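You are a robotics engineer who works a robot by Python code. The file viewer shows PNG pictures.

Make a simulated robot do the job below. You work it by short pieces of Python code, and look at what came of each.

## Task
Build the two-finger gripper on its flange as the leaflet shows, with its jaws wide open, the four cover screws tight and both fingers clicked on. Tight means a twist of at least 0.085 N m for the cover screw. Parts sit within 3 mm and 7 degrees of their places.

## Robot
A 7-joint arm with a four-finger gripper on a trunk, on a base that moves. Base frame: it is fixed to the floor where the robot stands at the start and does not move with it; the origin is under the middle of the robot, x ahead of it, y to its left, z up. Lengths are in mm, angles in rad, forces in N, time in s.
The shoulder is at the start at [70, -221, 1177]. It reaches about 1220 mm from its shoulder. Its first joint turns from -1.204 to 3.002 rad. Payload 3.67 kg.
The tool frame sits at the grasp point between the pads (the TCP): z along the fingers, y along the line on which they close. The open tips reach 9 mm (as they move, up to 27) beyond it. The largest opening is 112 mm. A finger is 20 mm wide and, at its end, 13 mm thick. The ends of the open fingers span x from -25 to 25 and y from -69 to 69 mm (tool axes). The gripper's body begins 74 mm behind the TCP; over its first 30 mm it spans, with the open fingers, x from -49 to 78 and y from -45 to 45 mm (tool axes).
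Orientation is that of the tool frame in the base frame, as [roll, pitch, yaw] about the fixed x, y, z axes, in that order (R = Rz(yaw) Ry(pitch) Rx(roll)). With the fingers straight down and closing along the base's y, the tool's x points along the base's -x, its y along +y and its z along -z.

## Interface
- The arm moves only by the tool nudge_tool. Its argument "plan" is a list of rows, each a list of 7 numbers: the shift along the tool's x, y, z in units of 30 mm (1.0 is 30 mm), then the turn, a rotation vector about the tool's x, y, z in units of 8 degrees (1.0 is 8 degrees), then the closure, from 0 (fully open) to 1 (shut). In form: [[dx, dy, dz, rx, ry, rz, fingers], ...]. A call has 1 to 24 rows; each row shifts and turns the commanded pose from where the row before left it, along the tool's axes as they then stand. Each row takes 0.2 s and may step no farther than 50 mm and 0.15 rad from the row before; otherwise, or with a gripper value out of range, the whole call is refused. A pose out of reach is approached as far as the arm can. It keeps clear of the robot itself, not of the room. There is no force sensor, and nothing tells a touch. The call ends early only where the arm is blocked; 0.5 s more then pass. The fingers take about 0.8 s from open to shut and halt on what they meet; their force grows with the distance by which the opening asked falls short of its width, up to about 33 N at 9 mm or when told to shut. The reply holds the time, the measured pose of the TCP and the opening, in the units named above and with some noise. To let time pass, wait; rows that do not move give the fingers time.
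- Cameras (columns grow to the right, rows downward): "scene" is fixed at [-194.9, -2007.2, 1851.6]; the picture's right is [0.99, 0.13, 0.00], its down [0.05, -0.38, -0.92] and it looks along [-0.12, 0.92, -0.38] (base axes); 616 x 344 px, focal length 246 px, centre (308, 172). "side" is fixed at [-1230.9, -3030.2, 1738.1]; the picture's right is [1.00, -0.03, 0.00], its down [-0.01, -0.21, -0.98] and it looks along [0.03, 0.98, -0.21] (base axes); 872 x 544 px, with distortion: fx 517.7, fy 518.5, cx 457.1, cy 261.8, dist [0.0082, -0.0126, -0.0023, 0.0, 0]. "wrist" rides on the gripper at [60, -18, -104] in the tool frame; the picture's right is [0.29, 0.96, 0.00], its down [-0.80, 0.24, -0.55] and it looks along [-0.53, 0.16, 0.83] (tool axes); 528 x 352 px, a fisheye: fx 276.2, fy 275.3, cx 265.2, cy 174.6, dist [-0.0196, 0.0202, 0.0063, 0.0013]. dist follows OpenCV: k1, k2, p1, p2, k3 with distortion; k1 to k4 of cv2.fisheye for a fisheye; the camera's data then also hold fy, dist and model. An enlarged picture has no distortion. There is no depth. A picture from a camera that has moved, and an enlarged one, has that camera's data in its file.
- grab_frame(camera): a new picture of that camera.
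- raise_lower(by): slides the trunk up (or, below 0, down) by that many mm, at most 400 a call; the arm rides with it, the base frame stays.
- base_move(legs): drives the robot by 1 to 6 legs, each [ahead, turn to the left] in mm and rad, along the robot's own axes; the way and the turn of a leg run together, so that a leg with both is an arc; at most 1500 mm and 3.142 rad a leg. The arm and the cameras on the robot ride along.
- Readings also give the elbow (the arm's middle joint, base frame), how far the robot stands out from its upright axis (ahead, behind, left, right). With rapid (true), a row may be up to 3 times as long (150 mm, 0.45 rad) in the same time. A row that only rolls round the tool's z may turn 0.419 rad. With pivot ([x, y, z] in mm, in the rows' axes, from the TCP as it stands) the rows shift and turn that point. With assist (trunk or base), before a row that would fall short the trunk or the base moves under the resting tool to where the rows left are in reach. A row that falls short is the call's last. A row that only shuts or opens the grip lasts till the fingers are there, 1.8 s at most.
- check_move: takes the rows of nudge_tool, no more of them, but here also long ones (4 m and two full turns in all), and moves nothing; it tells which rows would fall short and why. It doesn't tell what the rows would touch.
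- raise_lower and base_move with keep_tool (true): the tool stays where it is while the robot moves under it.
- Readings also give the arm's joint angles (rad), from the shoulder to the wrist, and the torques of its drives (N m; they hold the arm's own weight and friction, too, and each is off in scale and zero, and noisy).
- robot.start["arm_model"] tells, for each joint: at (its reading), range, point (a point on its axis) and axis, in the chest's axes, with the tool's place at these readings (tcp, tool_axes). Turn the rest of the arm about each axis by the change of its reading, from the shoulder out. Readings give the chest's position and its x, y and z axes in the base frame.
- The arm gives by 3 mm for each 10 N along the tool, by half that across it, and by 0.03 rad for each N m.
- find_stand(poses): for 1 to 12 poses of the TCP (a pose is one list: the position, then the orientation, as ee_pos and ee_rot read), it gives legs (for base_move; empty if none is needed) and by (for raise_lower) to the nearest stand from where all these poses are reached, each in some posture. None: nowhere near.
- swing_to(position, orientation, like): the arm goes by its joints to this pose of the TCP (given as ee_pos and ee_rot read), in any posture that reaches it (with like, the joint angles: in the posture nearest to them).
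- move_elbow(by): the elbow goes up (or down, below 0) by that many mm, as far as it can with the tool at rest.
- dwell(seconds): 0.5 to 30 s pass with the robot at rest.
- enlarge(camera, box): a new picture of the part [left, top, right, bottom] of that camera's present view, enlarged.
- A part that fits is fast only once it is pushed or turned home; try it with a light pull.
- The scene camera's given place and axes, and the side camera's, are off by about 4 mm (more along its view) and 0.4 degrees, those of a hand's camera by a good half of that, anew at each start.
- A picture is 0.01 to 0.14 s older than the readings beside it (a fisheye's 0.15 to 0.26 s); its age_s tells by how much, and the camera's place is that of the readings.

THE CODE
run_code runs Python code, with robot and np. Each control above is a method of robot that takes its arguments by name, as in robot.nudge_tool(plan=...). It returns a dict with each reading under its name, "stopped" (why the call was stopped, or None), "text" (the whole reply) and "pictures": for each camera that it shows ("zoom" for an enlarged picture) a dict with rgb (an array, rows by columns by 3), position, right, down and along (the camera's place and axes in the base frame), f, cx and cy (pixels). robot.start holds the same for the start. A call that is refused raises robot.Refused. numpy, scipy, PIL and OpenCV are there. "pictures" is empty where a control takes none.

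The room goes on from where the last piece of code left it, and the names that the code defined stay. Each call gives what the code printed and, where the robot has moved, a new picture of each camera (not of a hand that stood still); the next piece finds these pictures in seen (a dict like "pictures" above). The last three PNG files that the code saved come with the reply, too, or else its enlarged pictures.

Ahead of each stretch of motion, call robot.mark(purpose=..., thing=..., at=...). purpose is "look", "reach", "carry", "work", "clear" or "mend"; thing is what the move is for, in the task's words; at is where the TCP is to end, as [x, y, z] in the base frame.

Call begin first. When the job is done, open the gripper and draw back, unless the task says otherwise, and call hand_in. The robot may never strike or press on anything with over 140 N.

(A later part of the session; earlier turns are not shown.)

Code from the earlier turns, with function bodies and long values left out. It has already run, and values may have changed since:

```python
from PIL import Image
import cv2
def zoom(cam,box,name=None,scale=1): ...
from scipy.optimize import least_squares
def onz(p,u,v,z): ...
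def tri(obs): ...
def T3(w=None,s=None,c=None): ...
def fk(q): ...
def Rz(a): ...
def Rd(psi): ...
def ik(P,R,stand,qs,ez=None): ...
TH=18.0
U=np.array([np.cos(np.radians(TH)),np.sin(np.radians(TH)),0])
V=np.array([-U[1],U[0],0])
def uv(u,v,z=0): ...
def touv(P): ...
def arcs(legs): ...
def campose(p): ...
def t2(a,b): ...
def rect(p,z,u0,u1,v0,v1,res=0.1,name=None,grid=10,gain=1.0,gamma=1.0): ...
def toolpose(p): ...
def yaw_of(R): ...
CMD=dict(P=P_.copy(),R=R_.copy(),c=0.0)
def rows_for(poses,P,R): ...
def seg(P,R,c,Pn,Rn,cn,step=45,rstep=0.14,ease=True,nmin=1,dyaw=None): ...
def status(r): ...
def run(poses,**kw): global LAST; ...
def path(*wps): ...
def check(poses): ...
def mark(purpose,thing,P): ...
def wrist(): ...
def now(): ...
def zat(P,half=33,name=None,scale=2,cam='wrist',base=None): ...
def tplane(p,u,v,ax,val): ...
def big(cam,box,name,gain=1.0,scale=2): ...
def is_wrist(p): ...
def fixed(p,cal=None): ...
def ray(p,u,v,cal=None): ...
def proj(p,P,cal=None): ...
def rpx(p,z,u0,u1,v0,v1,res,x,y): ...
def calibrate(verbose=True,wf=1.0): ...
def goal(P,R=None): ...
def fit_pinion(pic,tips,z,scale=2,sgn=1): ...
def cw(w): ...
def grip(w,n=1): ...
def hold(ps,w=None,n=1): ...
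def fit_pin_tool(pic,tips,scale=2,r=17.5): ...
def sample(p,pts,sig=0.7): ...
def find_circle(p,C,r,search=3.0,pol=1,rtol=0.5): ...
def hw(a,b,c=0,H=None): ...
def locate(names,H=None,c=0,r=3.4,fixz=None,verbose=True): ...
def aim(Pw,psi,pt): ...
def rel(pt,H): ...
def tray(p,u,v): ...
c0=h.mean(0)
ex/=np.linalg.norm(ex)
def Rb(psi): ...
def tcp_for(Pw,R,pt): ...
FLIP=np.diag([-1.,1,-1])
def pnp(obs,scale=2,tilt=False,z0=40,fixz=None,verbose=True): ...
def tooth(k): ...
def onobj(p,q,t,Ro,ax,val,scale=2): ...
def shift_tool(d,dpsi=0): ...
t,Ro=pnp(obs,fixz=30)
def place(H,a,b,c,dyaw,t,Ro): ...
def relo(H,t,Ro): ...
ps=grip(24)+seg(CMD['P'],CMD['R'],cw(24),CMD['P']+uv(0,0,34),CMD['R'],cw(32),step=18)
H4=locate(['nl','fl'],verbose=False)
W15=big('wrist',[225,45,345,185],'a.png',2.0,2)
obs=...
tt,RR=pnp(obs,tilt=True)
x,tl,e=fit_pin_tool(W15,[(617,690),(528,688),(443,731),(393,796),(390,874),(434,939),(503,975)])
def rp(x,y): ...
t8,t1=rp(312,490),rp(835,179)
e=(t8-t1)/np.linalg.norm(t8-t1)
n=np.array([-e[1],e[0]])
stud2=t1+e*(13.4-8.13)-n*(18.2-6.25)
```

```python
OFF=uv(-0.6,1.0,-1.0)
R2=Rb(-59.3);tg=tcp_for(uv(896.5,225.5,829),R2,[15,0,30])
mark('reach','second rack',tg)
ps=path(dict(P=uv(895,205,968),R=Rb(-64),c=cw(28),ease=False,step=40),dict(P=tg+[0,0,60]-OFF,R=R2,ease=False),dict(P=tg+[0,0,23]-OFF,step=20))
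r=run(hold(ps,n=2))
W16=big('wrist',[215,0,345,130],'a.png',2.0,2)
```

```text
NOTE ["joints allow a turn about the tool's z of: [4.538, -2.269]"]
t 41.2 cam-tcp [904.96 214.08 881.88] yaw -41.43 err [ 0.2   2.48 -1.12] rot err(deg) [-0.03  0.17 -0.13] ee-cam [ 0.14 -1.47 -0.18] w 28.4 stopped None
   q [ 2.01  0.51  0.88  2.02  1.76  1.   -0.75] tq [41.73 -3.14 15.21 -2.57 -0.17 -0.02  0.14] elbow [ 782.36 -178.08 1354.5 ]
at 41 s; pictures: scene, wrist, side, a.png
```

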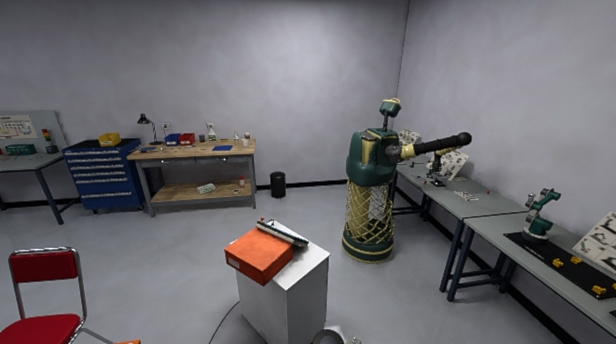

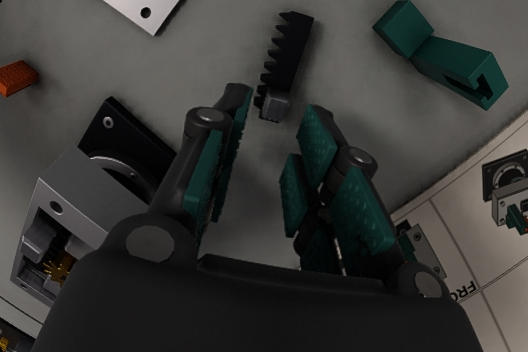

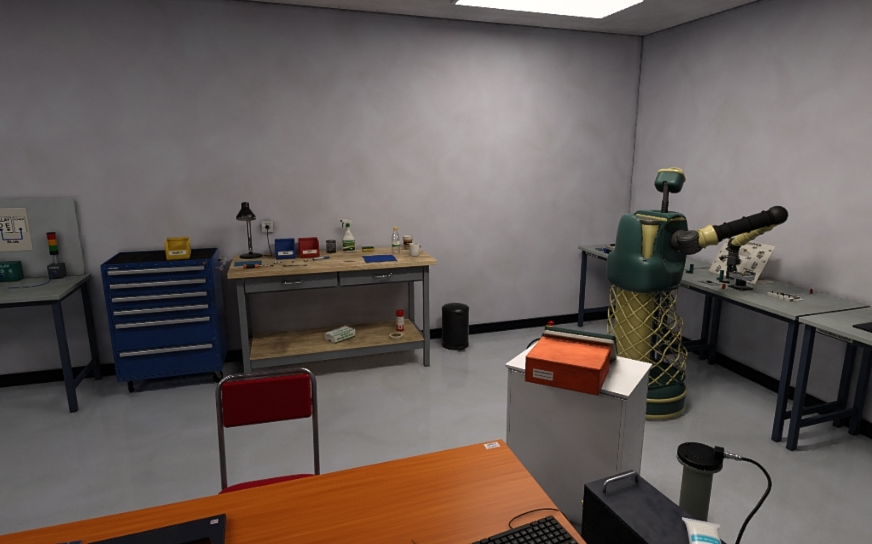

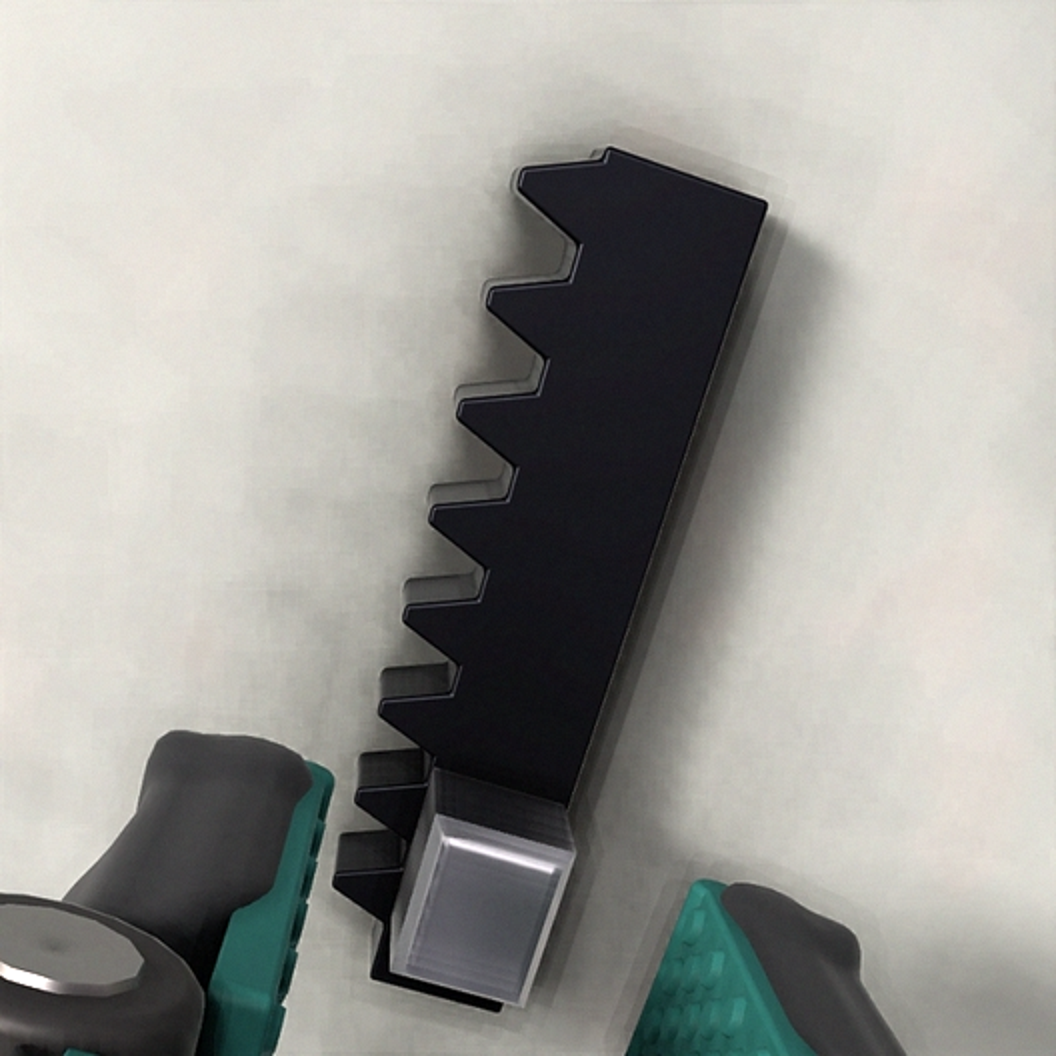

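```python
obs=[(W16,q,X) for q,X in [((768,202),(66.6,0,0)),((608,147),(66.6,12.5,0)),((519,179),tooth(8)),((488,298),tooth(7)),((459,410),tooth(6)),((430,516),tooth(5)),((404,616),tooth(4)),((379,709),tooth(3)),((355,799),tooth(2)),((333,882),tooth(1)),((370,978),(0,12.5,0)),((501,1012),(0,0,0))]]
t,Ro=pnp(obs);sc=t+Ro@[13.4,6.25,0];print('stud',sc)
def relyaw(Ro):
    M=FLIP@Ro; return np.degrees(np.arctan2(M[1,0],M[0,0]))
dy=(relyaw(Ro)+90)%180-90;print(dy)
assert abs(sc[0]-15)<4 and abs(sc[1])<4 and abs(dy)<2
g=shift_tool([sc[0]-15,sc[1],sc[2]-30],dy)
r=run(hold(hold(path(dict(**g,step=12,c=cw(24)))),0))
W17=big('wrist',[215,0,345,130],'a.png',2.0,2)
```

```text
origin(tool) [ 0.63  7.5  50.72] yaw-rel -179.53 tilt [ 0. -0.] res [0.12 0.08 0.08 0.05 0.08 0.07 0.1  0.04 0.13 0.06 0.19 0.19]
stud [13.98  1.14 50.72]
0.4724240505137516
NOTE ["joints allow a turn about the tool's z of: [4.538, -2.269]"]
t 42.5 cam-tcp [904.79 212.78 859.49] yaw -40.87 err [-1.41  1.48 -2.78] rot err(deg) [ 0.04  0.1  -0.05] ee-cam [0.68 0.03 1.61] w 11.9 stopped None
   q [ 1.99  0.5   0.87  2.01  1.73  0.98 -0.75] tq [42.3  -3.64 15.64 -2.09  0.06 -0.01  0.07] elbow [ 785.7  -176.22 1345.4 ]
at 43 s; pictures: scene, wrist, side, a.png
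```

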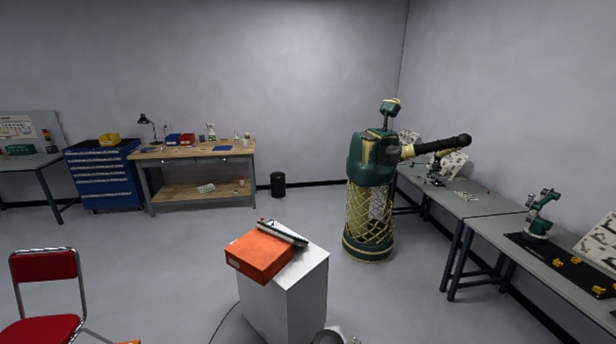

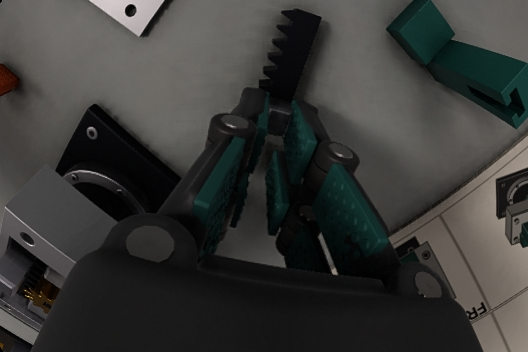

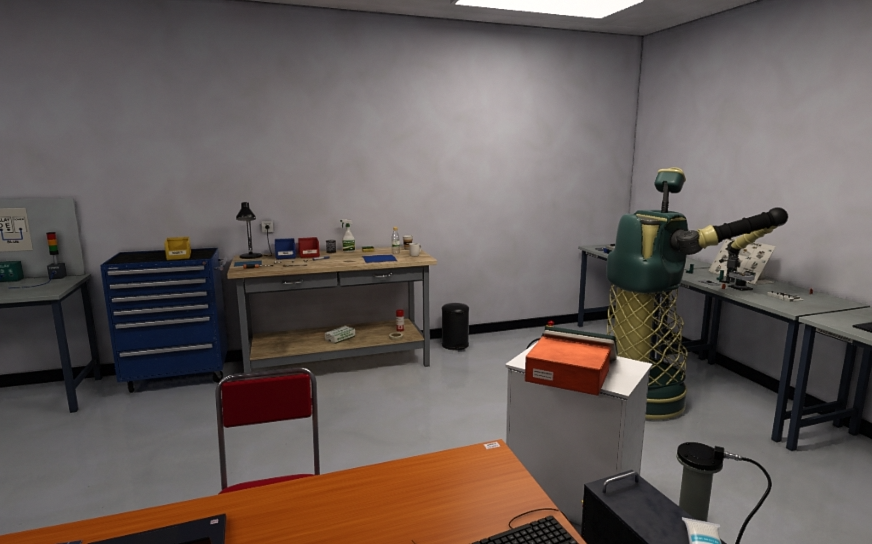

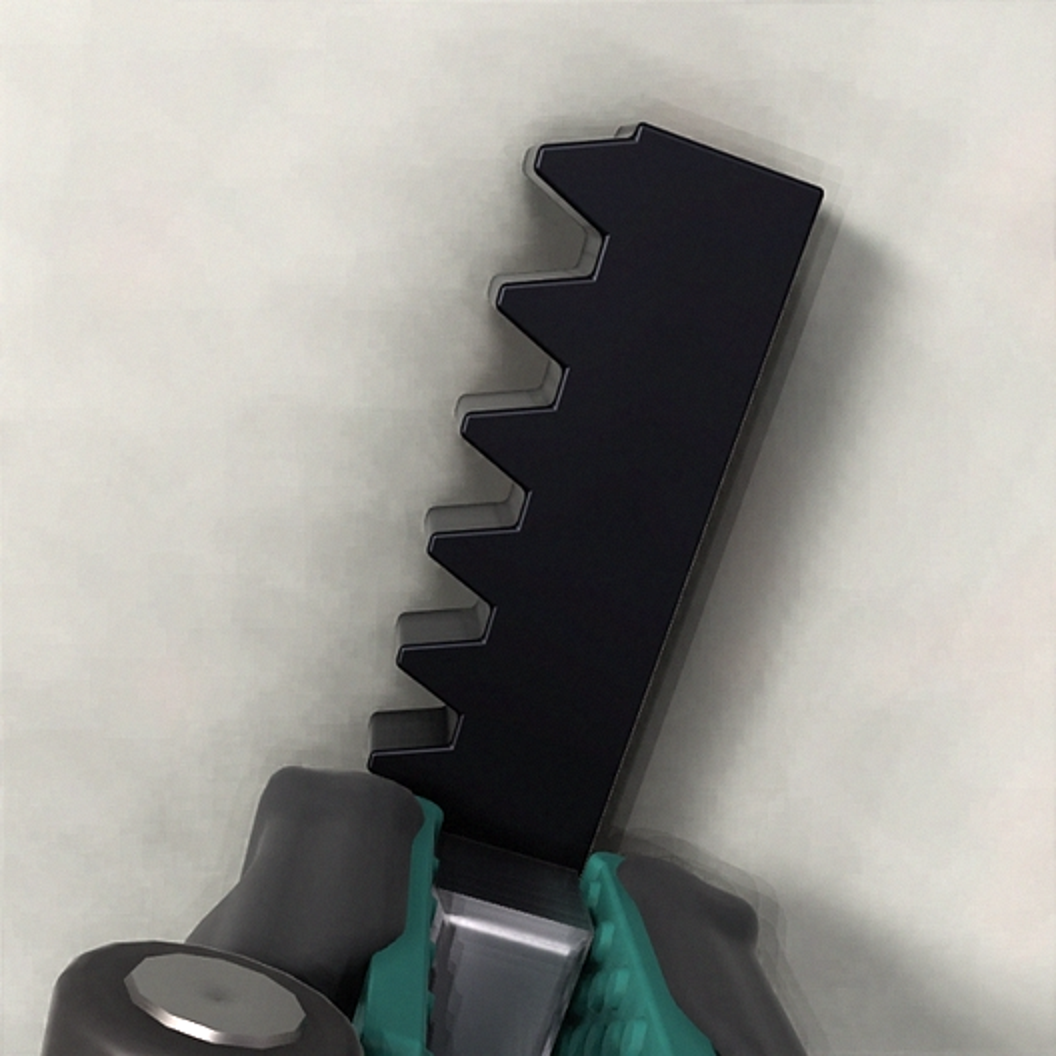

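```python
obs=[(W17,q,X) for q,X in [((824,188),(66.6,0,0)),((641,122),(66.6,12.5,0)),((537,157),tooth(8)),((499,296),tooth(7)),((463,424),tooth(6)),((430,545),tooth(5)),((399,657),tooth(4)),((369,762),tooth(3)),((594,931),(20.4,0.25,13.8))]]
t,Ro=pnp(obs);print(t+Ro@[13.4,6.25,0])
HOUS=dict(C=uv(865.6,88.4,916.1),yaw=17.27)
g=place(HOUS,30.9,-51.25,16,90,t,Ro)
print(touv(g['P']),yaw_of(g['R']))
mark('carry','second rack',g['P']-[0,0,18])
P0=CMD['P']
ps=path(dict(P=P0+[0,0,30],step=30,ease=False),dict(P=P0+uv(0,2,95),R=Rb(-64),step=35,ease=False),dict(P=uv(900,185,980),R=Rb(-74),ease=False),dict(P=g['P']+uv(0,20,14),R=Rb(-89),ease=False),dict(**g,step=15))
print(len(ps));check(ps)
r=run(hold(ps,n=2))
W18=big('wrist',[215,0,345,130],'a.png',1.6,2)
W18b=big('wrist',[130,0,270,140],'b.png',1.6,2)
```

```text
origin(tool) [ 1.47  6.42 29.92] yaw-rel 179.85 tilt [-0. -0.] res [0.14 0.08 0.05 0.1  0.03 0.1  0.08 0.08 0.23]
[14.89  0.21 29.92]
[890.85  33.83 964.8 ] -72.53189700716277
10
every row is in reach
NOTE ["joints allow a turn about the tool's z of: [4.189, -2.443]"]
t 45.2 cam-tcp [890.61  35.4  963.03] yaw -72.71 err [-0.24  1.57 -1.77] rot err(deg) [-0.3  -0.05 -0.18] ee-cam [ 0.24  0.68 -0.63] w 11.9 stopped None
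   q [ 2.24  0.86  0.76  2.13  1.81  1.13 -0.49] tq [ 34.59 -12.59  15.89  -3.58  -0.23   0.02   0.13] elbow [ 649.02 -330.22 1377.5 ]
at 45 s; pictures: scene, wrist, side, a.png, b.png
```

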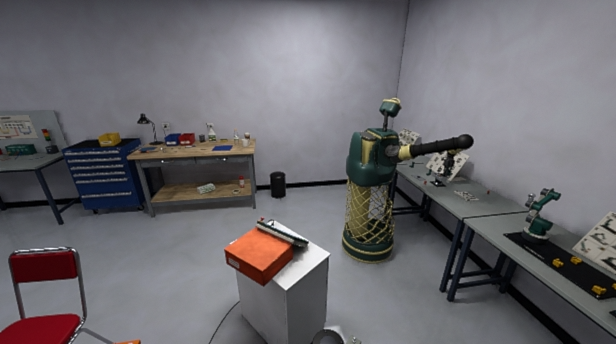

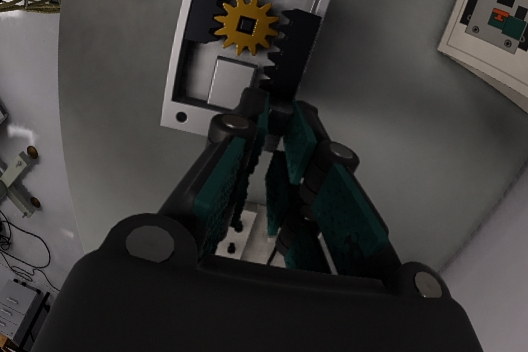

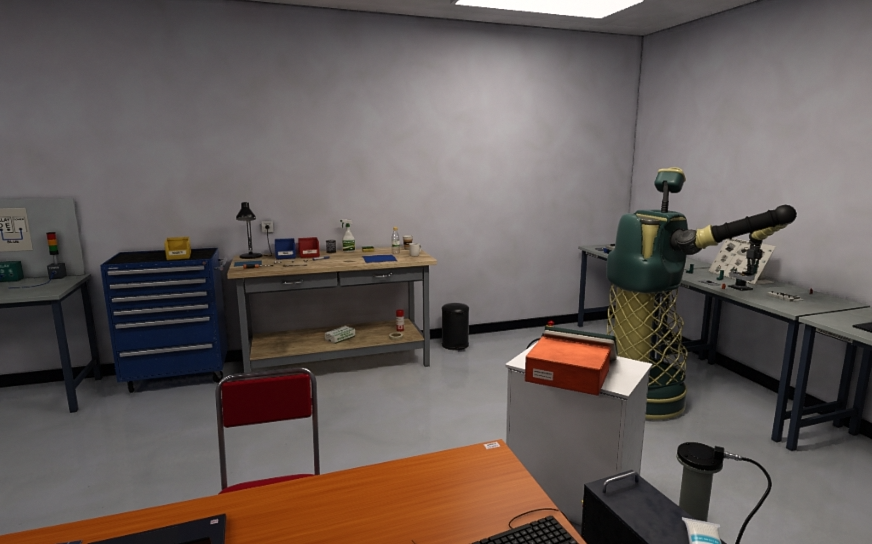

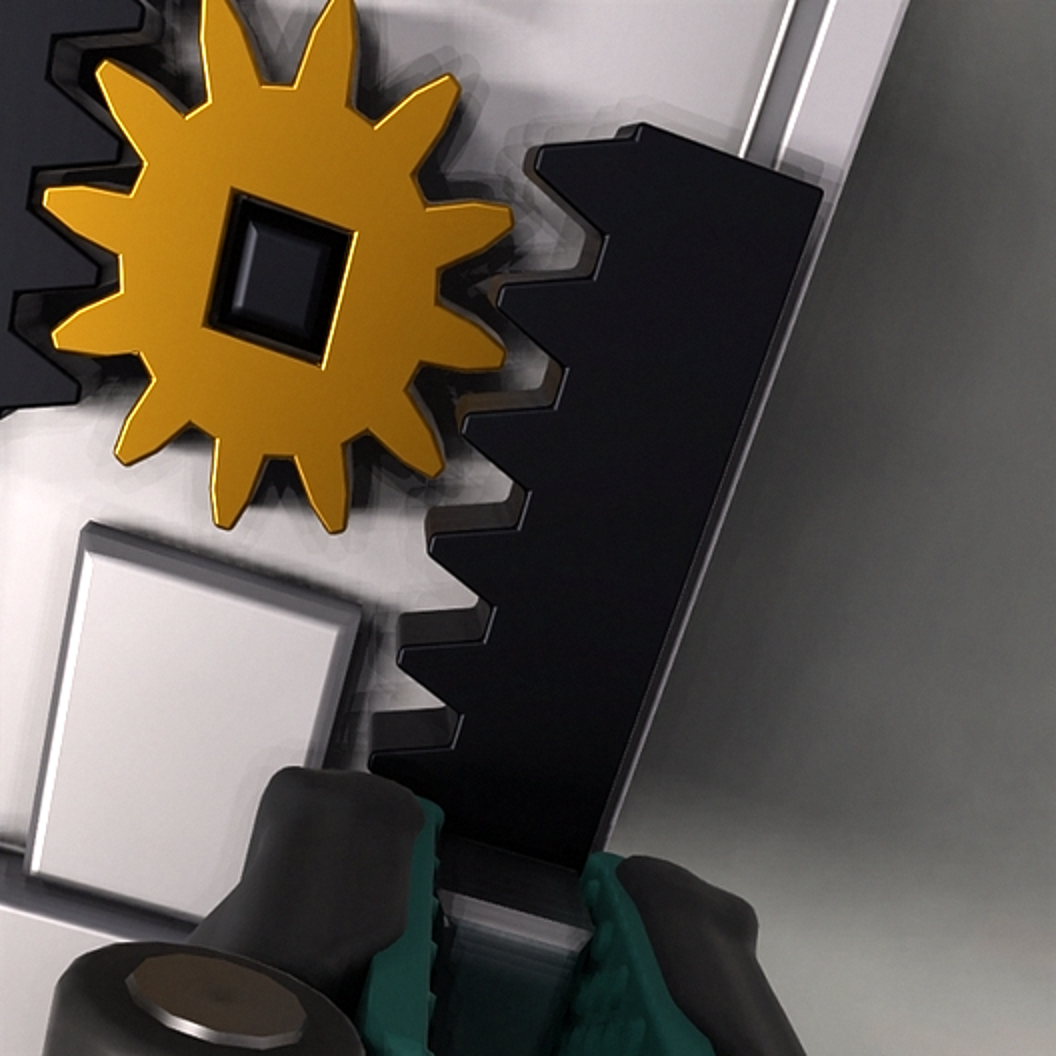

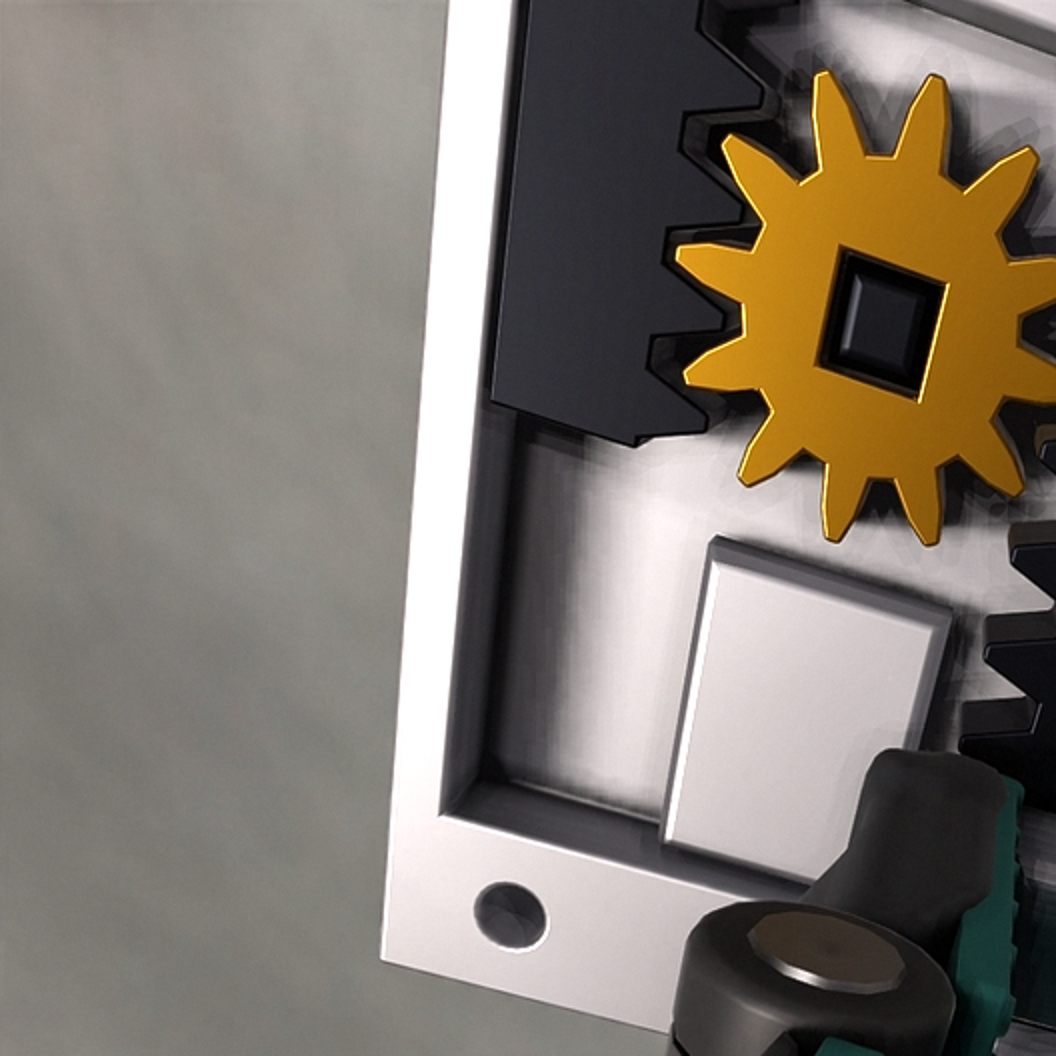

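```python
def fit_housing(points,lines,H=None,scale=2):
    """points: (pic,(u,v),(a,b,c)); lines: (pic,(u,v),axis,value,c)"""
    H=H or HOUS
    def f(x):
        Hn=dict(C=x[:3],yaw=x[3]);res=[]
        for p,q,X in points:
            w=Rz(x[3]).T@(onz(p,q[0]/scale,q[1]/scale,x[2]+X[2])-x[:3]);res+=list(w[:2]-X[:2])
        for p,q,ax,val,c in lines:
            w=Rz(x[3]).T@(onz(p,q[0]/scale,q[1]/scale,x[2]+c)-x[:3]);res.append(w[ax]-val)
        return np.array(res)
    s=least_squares(f,[*H['C'],H['yaw']]);Hn=dict(C=s.x[:3],yaw=s.x[3])
    print('housing',touv(Hn['C']),round(Hn['yaw'],2),'res',s.fun.round(2));return Hn
def inH(p,q,c,H,scale=2): return Rz(H['yaw']).T@(onz(p,q[0]/scale,q[1]/scale,H['C'][2]+c)-H['C'])
H5=fit_housing([(W18b,(512,916),(-24,-61,0)),(W18b,(380,960),(-37,-70,0)),(W18,(281,277),(0,0,-1.3))],[(W18,(911,0),0,37,0),(W18,(838,190),0,37,0),(W18b,(446,0),0,-37,0),(W18b,(420,420),0,-37,0),(W18b,(660,1029),1,-70,0)])
relo(H5,t,Ro)
print('pinion tips',inH(W18,(505,360),-1.3,H5),inH(W18,(43,197),-1.3,H5),'rack1 tooth8',inH(W18b,(707,427),-2,H5),'pocket',inH(W18b,(440,814),0,H5))
Image.new('RGB',(8,8)).save('a.png')
```

```text
housing [865.06  88.24 917.29] 17.34 res [-0.2  -0.3   0.06 -0.01 -0.12  0.09  0.2  -0.16 -0.03  0.24  0.21]
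object in housing [ 32.61 -51.23  15.83] yaw 89.80 up axis tilt [-0.06  0.3 ]
pinion tips [17.36 -0.41 -1.3 ] [-17.76   0.12  -1.3 ] rack1 tooth8 [-13.07 -11.9   -2.  ] pocket [-32.2  -52.55   0.  ]
at 45 s; pictures: a.png
```

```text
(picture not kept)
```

```python
g1=place(H5,30.75,-51.55,12.8,90,t,Ro)
r=run(hold(path(dict(**g1)),n=2))
pw=wrist()
def track(pold,q,c,Hold,pnew,Hn,half=14,res=0.1,scale=2,search=3.0):
    """find again, in a new picture, the feature picked at q (plane c above the housing top)"""
    def patch(p,C,h):
        g=np.arange(-h,h+1e-6,res);A,B=np.meshgrid(g,g,indexing='ij')
        return sample(p,C+A[...,None]*U+B[...,None]*V).astype(np.float32)
    Xo=inH(pold,q,c,Hold,scale);a=patch(pold,hw(*Xo,Hold),half);Cn=hw(*Xo,Hn);b=patch(pnew,Cn,half+search)
    m=cv2.matchTemplate(b,a,cv2.TM_CCOEFF_NORMED);i,j=np.unravel_index(m.argmax(),m.shape)
    return tuple(scale*proj(pnew,Cn+(i*res-search)*U+(j*res-search)*V)),m.max()
W19=big('wrist',[215,0,345,130],'a.png',1.6,2);W19b=zoom('wrist',[130,0,270,140])
a1,m1=track(W18b,(512,916),0,H5,W19b,H5,5);a2,m2=track(W18b,(380,960),0,H5,W19b,H5,4);a3,m3=track(W18,(281,277),-1.3,H5,W19,H5,8)
print(m1,m2,m3)
def lastH(p,q,c): return inH(p,q,c,H5)
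H6=fit_housing([(W19b,a1,lastH(W18b,(512,916),0)),(W19b,a2,lastH(W18b,(380,960),0)),(W19,a3,lastH(W18,(281,277),-1.3))],[],H5)
relo(H6,t,Ro);
```

```text
NOTE ["joints allow a turn about the tool's z of: [4.189, -2.443]"]
t 45.8 cam-tcp [889.27  34.45 958.01] yaw -72.63 err [ 0.29  0.95 -3.77] rot err(deg) [-0.2   0.   -0.29] ee-cam [-1.61 -0.08  0.79] w 11.9 stopped None
   q [ 2.24  0.86  0.75  2.13  1.8   1.13 -0.48] tq [ 34.04 -12.52  15.86  -3.66   0.     0.05   0.04] elbow [ 649.82 -331.01 1380.1 ]
0.99555975 0.9990626 0.98916745
housing [865.56  87.98 914.49] 17.39 res [-0.03 -0.03  0.02  0.02  0.    0.01]
object in housing [ 30.7  -51.91  13.59] yaw 89.83 up axis tilt [-0.   0.2]
at 46 s; pictures: scene, wrist, side, a.png
```

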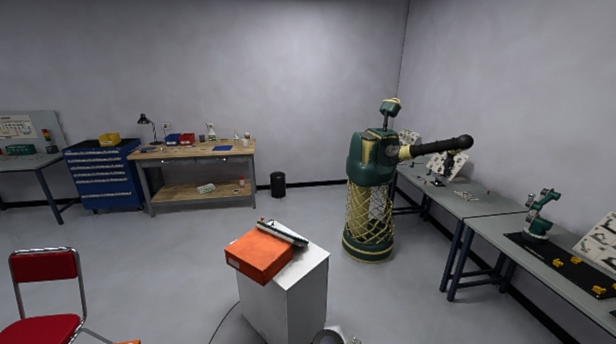

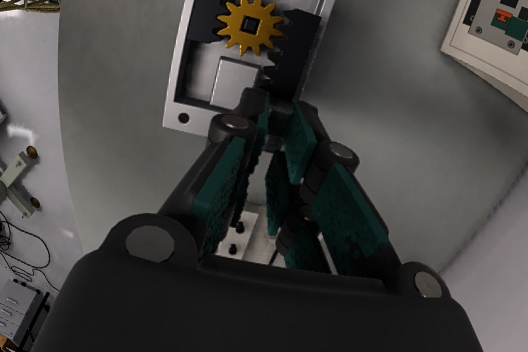

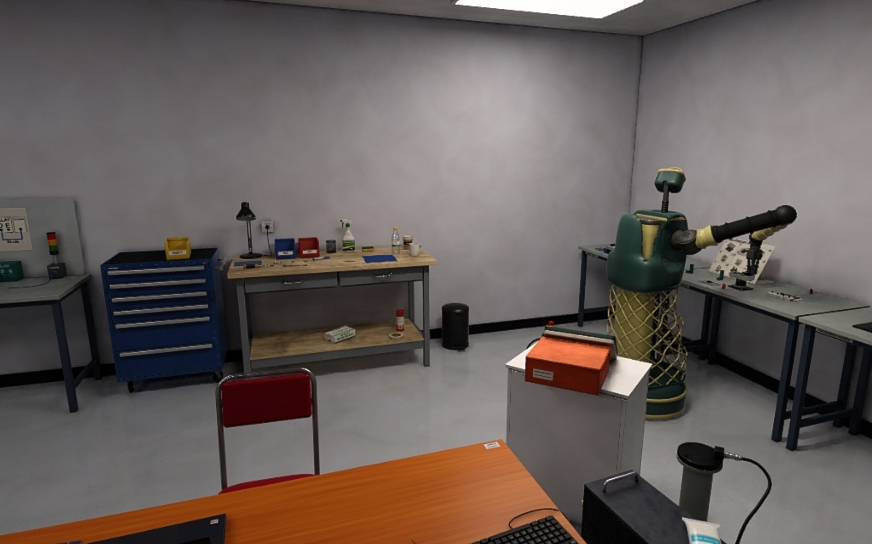

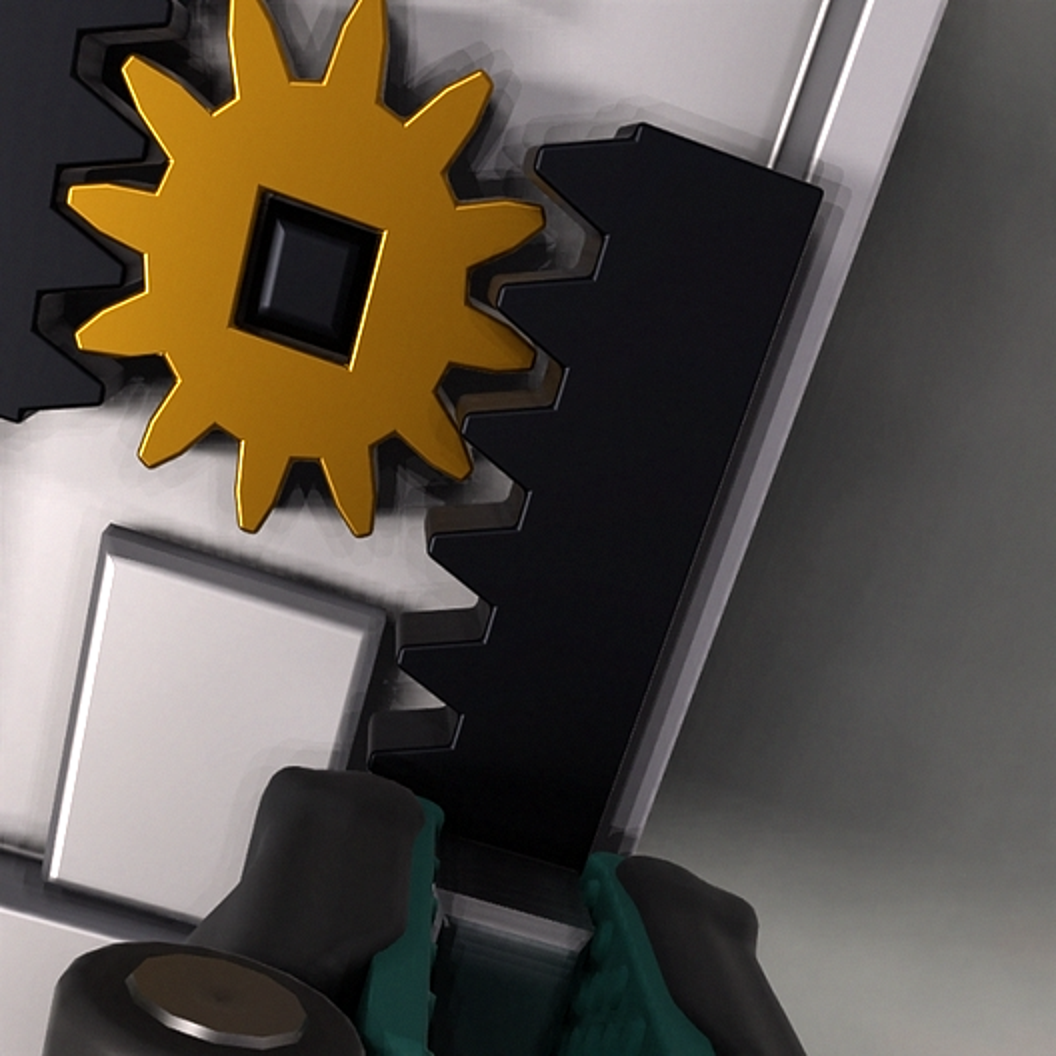

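```python
r=run(hold(path(dict(P=CMD['P']+uv(0.1,0.3,-1.2)),dict(P=CMD['P']+uv(0.1,0.3,-14.6),step=3.6,ease=False)),n=2))
W20=big('wrist',[215,0,345,130],'a.png',1.6,1.5);W20b=zoom('wrist',[130,0,270,140])
a1,m1=track(W18b,(512,916),0,H5,W20b,H6,5);a2,m2=track(W18b,(380,960),0,H5,W20b,H6,4);a3,m3=track(W18,(281,277),-1.3,H5,W20,H6,8)
print(m1,m2,m3)
H7=fit_housing([(W20b,a1,lastH(W18b,(512,916),0)),(W20b,a2,lastH(W18b,(380,960),0)),(W20,a3,lastH(W18,(281,277),-1.3))],[],H5)
relo(H7,t,Ro);
```

```text
NOTE ["joints allow a turn about the tool's z of: [4.189, -2.443]"]
t 47.4 cam-tcp [889.85  35.14 946.17] yaw -72.39 err [ 0.76  1.34 -1.  ] rot err(deg) [ 0.05 -0.09 -0.05] ee-cam [-1.45 -1.11  0.33] w 11.9 stopped None
   q [ 2.23  0.86  0.74  2.14  1.78  1.11 -0.48] tq [ 34.51 -11.9   15.14  -2.27   0.12   0.41  -0.02] elbow [ 651.24 -330.52 1373.5 ]
0.99796766 0.997849 0.9943887
housing [866.68  88.62 915.19] 17.14 res [-0.    0.01  0.   -0.01  0.   -0.  ]
object in housing [ 30.43 -51.57   1.08] yaw 90.32 up axis tilt [-0.09 -0.05]
at 47 s; pictures: scene, wrist, side, a.png
```

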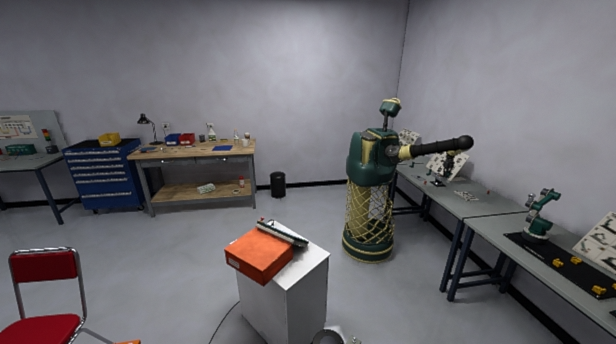

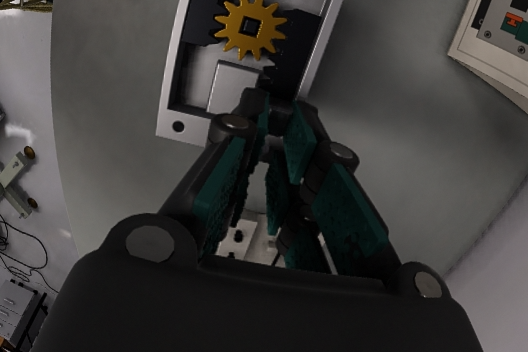

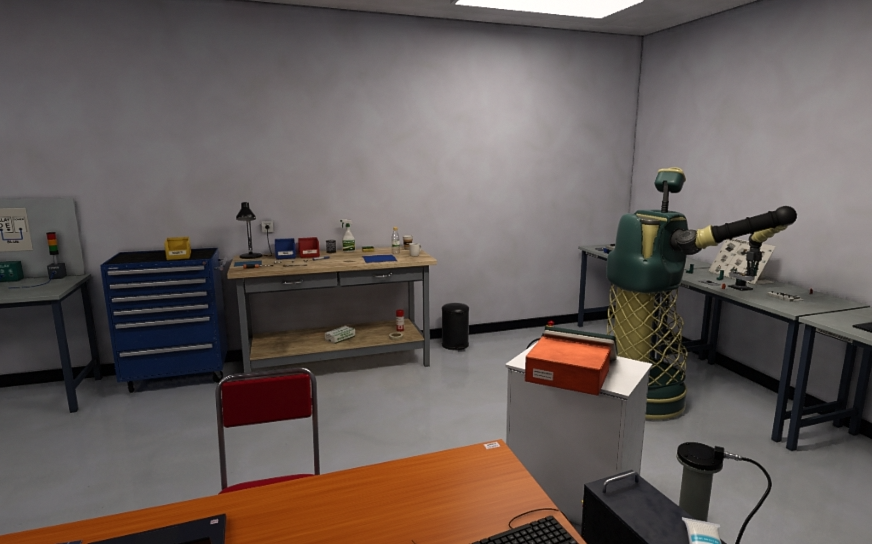

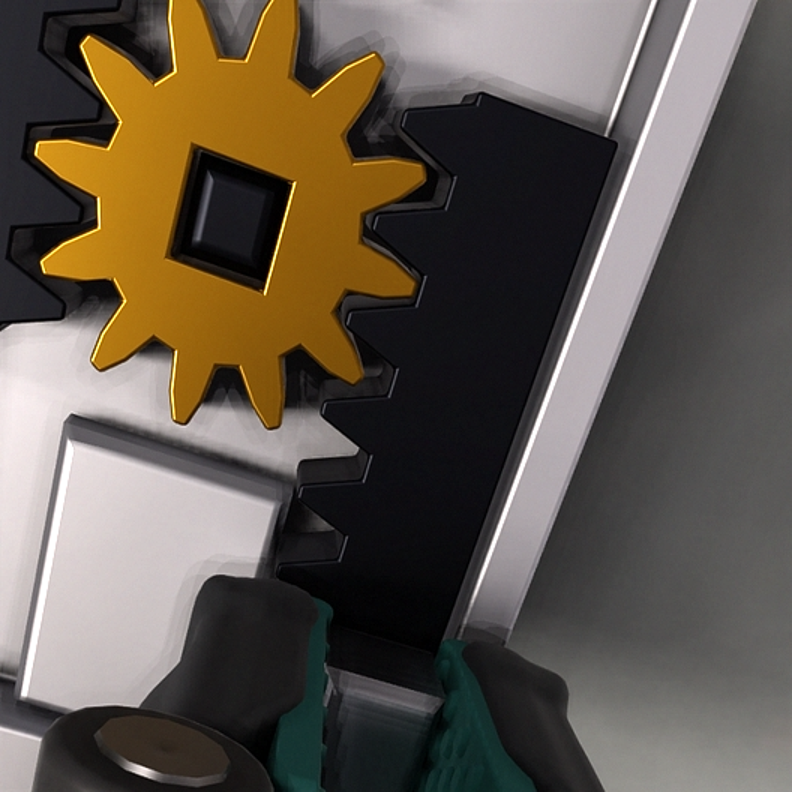

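```python
r=run(path(dict(P=CMD['P']+uv(0,0,-1.2))))
mark('clear','second rack',uv(868,62,1000))
ps=grip(24)+path(dict(P=CMD['P']+uv(0,0,26),c=cw(26),ease=False,step=26),dict(P=uv(868,62,1000),c=cw(44),step=25))
ps[1]=(ps[1][0],ps[1][1],cw(26))
r=run(hold(ps,n=2))
W21=big('wrist',[205,0,365,160],'a.png',1.8,2.5)
```

```text
NOTE ["joints allow a turn about the tool's z of: [4.189, -2.443]"]
t 47.8 cam-tcp [890.    35.45 946.  ] yaw -72.37 err [0.92 1.64 0.03] rot err(deg) [ 0.09 -0.01 -0.03] ee-cam [-1.42 -1.16  0.4 ] w 11.9 stopped None
   q [ 2.23  0.86  0.74  2.13  1.78  1.11 -0.48] tq [ 33.43 -12.85  15.43  -3.01  -0.12   0.16   0.1 ] elbow [ 651.24 -330.52 1373.5 ]
NOTE ["joints allow a turn about the tool's z of: [4.189, -2.618]"]
t 49.4 cam-tcp [867.41  64.39 998.52] yaw -72.45 err [-0.59  2.39 -1.48] rot err(deg) [ 0.08 -0.03 -0.12] ee-cam [ 0.4  -1.16  0.08] w 44.1 stopped None
   q [ 2.3   0.84  0.79  2.18  1.87  1.16 -0.44] tq [ 32.78 -12.49  15.37  -4.23  -0.07   0.03   0.07] elbow [ 648.64 -321.37 1401.  ]
at 49 s; pictures: scene, wrist, side, a.png
```

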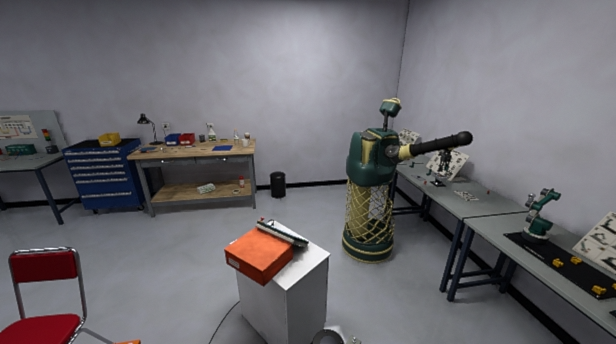

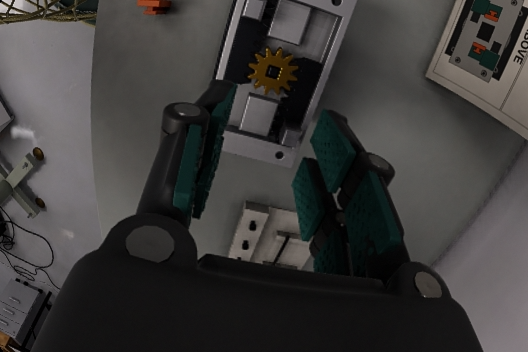

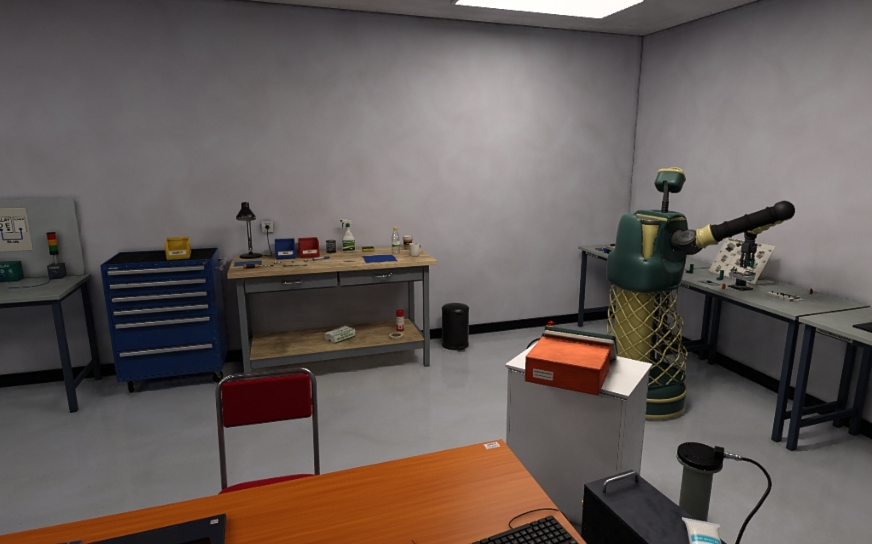

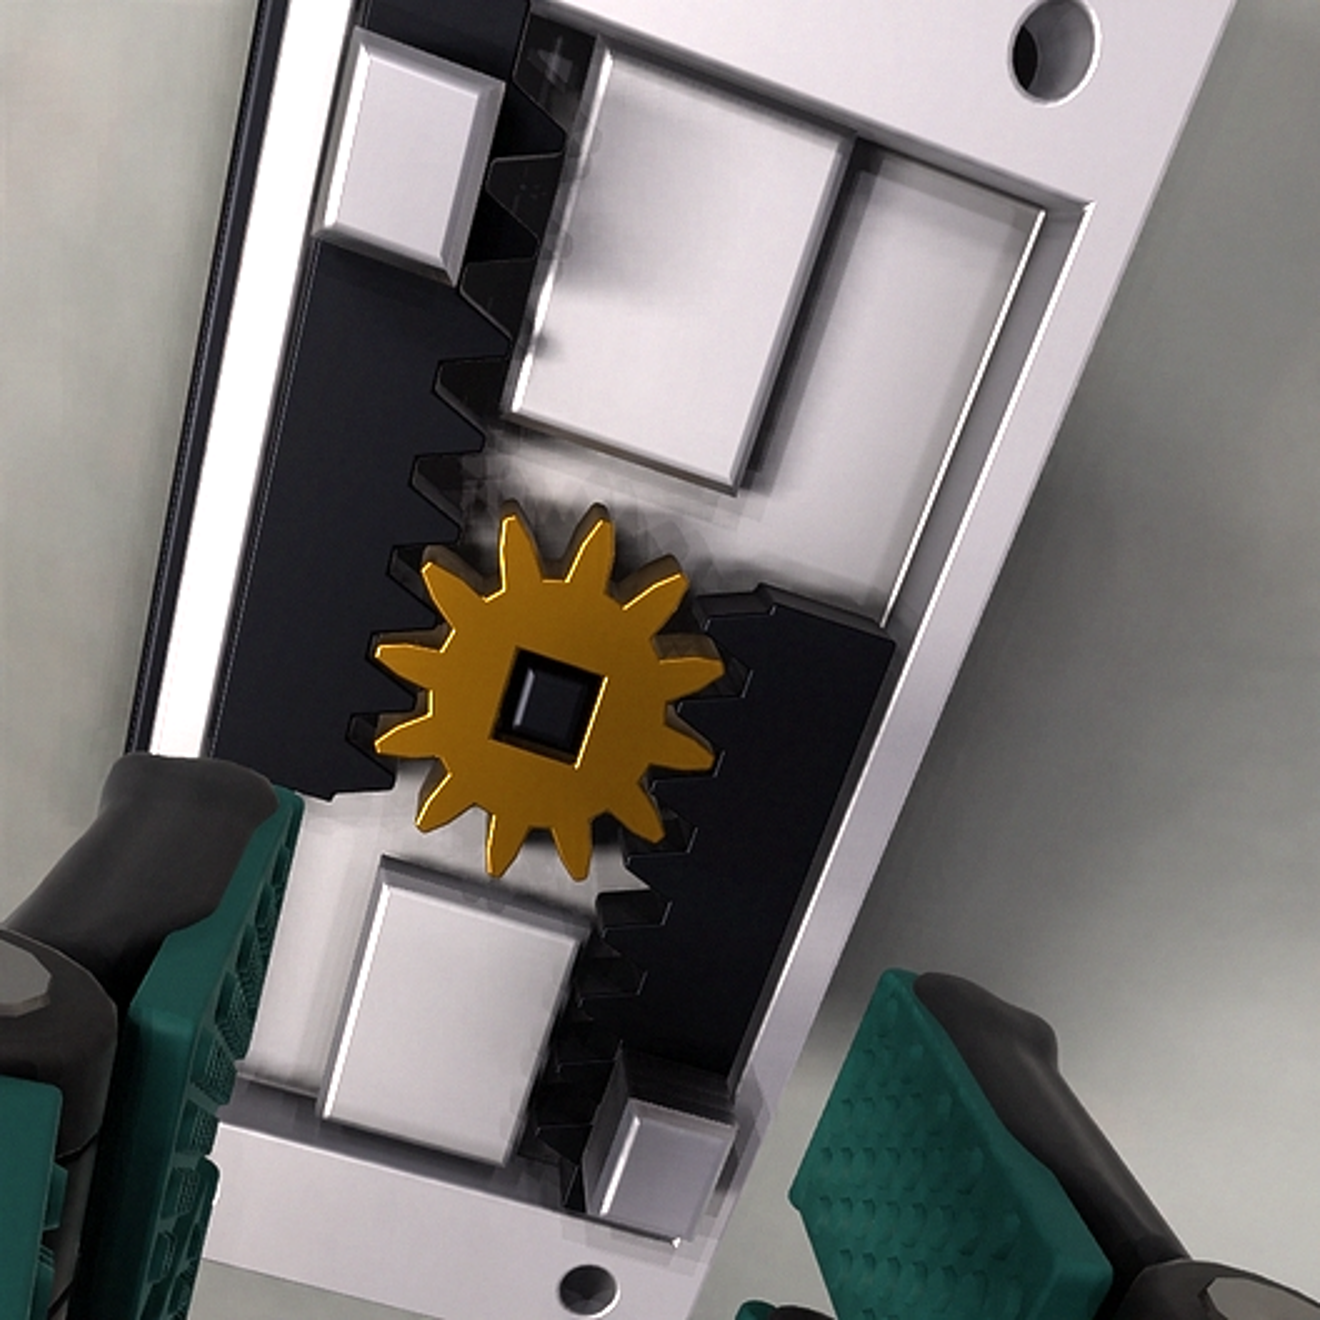

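```python
H8=fit_housing([(W21,(1054,51),(24,61,0)),(W21,(588,1291),(24,-61,0))],[(W21,(1236,0),0,37,0),(W21,(700,1290),0,37,0),(W21,(276,0),0,-37,0),(W21,(150,748),0,-37,0)],scale=2.5)
for n,q,c in [('s1',(356,27),12.5),('s1',(505,81),12.5),('s1',(456,287),12.5),('s1',(312,236),12.5),('s2',(634,1098),12.5),('s2',(736,1124),12.5),('s2',(585,1212),12.5),('s2base',(623,1057),-1.3),('r2 corner',(895,643),-1.3),('r1 t8',(395,785),-1.3),('pin',(549,708),-1.3)]:
    print(n,inH(W21,q,c,H8,2.5))
obs=[(W21,q,X) for q,X in [((356,27),(6.4,0.25,13.8)),((505,81),(6.4,12.25,13.8)),((456,287),(20.4,12.25,13.8)),((312,236),(20.4,.25,13.8)),((565,145),tooth(1)),((484,443),tooth(4)),((395,785),tooth(8)),((331,800),(66.6,12.5,0))]]
tt,RR=pnp(obs,scale=2.5);relo(H8,tt,RR)
obs=[(W21,q,X) for q,X in [((634,1098),(20.4,12.25,13.8)),((736,1124),(20.4,.25,13.8)),((585,1212),(6.4,12.25,13.8)),((895,643),(66.6,0,0)),((775,606),(66.6,12.5,0)),((707,623),tooth(8)),((627,861),tooth(5)),((603,931),tooth(4))]]
tt,RR=pnp(obs,scale=2.5);relo(H8,tt,RR)
cc=np.array([820-c0[1]*0.13,350-c0[0]*0.13]);print('cover centre',cc,'yaw',np.degrees(np.arctan2(ex[1],-ex[0])))
Image.new('RGB',(8,8)).save('a.png')
```

```text
housing [865.52  88.66 917.  ] 17.24 res [ 0.36 -0.1   0.12  0.1   0.05 -0.28 -0.63  0.39]
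s1 [-30.09  45.46  12.5 ]
s1 [-18.27  45.51  12.5 ]
s1 [-18.2   31.47  12.5 ]
s1 [-30.21  31.53  12.5 ]
s2 [ 18.74 -31.4   12.5 ]
s2 [ 29.83 -31.16  12.5 ]
s2 [ 17.98 -45.25  12.5 ]
s2base [ 18.91 -32.58  -1.3 ]
r2 corner [30.45 15.02 -1.3 ]
r1 t8 [-12.47 -11.58  -1.3 ]
pin [ 0.17 -0.16 -1.3 ]
origin(tool) [ 76.2  -32.21  82.55] yaw-rel -0.67 tilt [-0. -0.] res [0.1  0.16 0.08 0.07 0.18 0.13 0.15 0.01]
object in housing [-30.35  51.9   -0.94] yaw -90.37 up axis tilt [-0.03 -0.08]
origin(tool) [-27.73  28.07  83.01] yaw-rel 179.60 tilt [ 0. -0.] res [0.36 0.26 0.15 0.12 0.09 0.09 0.09 0.05]
object in housing [ 30.49 -51.71  -1.51] yaw 89.91 up axis tilt [-0.03 -0.08]
cover centre [773.07 267.09] yaw 5.036161346513377
at 49 s; pictures: a.png
```

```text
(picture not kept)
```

```python
OFF=uv(-0.3,1.3,-1.4)
R3=Rb(-84.96);tg=uv(773.1,267.1,850)
mark('reach','cover',tg)
ps=path(dict(P=uv(800,200,975),R=Rb(-87),c=cw(40),ease=False),dict(P=tg+uv(0,-5,70)-OFF,R=R3,c=cw(36),ease=False),dict(P=tg+[0,0,22]-OFF,step=25))
check(ps)
r=run(hold(ps,n=2))
COV=dict(C=uv(773.1,267.1,821.3),yaw=TH+5.04)
HC=locate(['nl','fl'],H=COV)
W22=big('wrist',[195,0,385,190],'a.png',1.5,2)
```

```text
every row is in reach
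NOTE ["joints allow a turn about the tool's z of: [3.84, -2.967]"]
t 51.8 cam-tcp [772.68 266.48 872.09] yaw -67.05 err [-0.72  0.68 -1.31] rot err(deg) [-0.09  0.   -0.09] ee-cam [-0.4   0.12  0.71] w 35.5 stopped None
   q [2.07 0.37 0.86 2.26 1.65 0.9  0.06] tq [38.08 -0.21 13.16 -1.22 -0.15 -0.02  0.08] elbow [ 793.4  -111.11 1389.2 ]
   nl [745.22 326.17 821.3 ] 3.53 0.014
   fl [793.15 330.28 821.3 ] 3.51 0.02
housing [774.35 267.44 821.64] 22.9 res 0.007
at 52 s; pictures: scene, wrist, side, a.png
```

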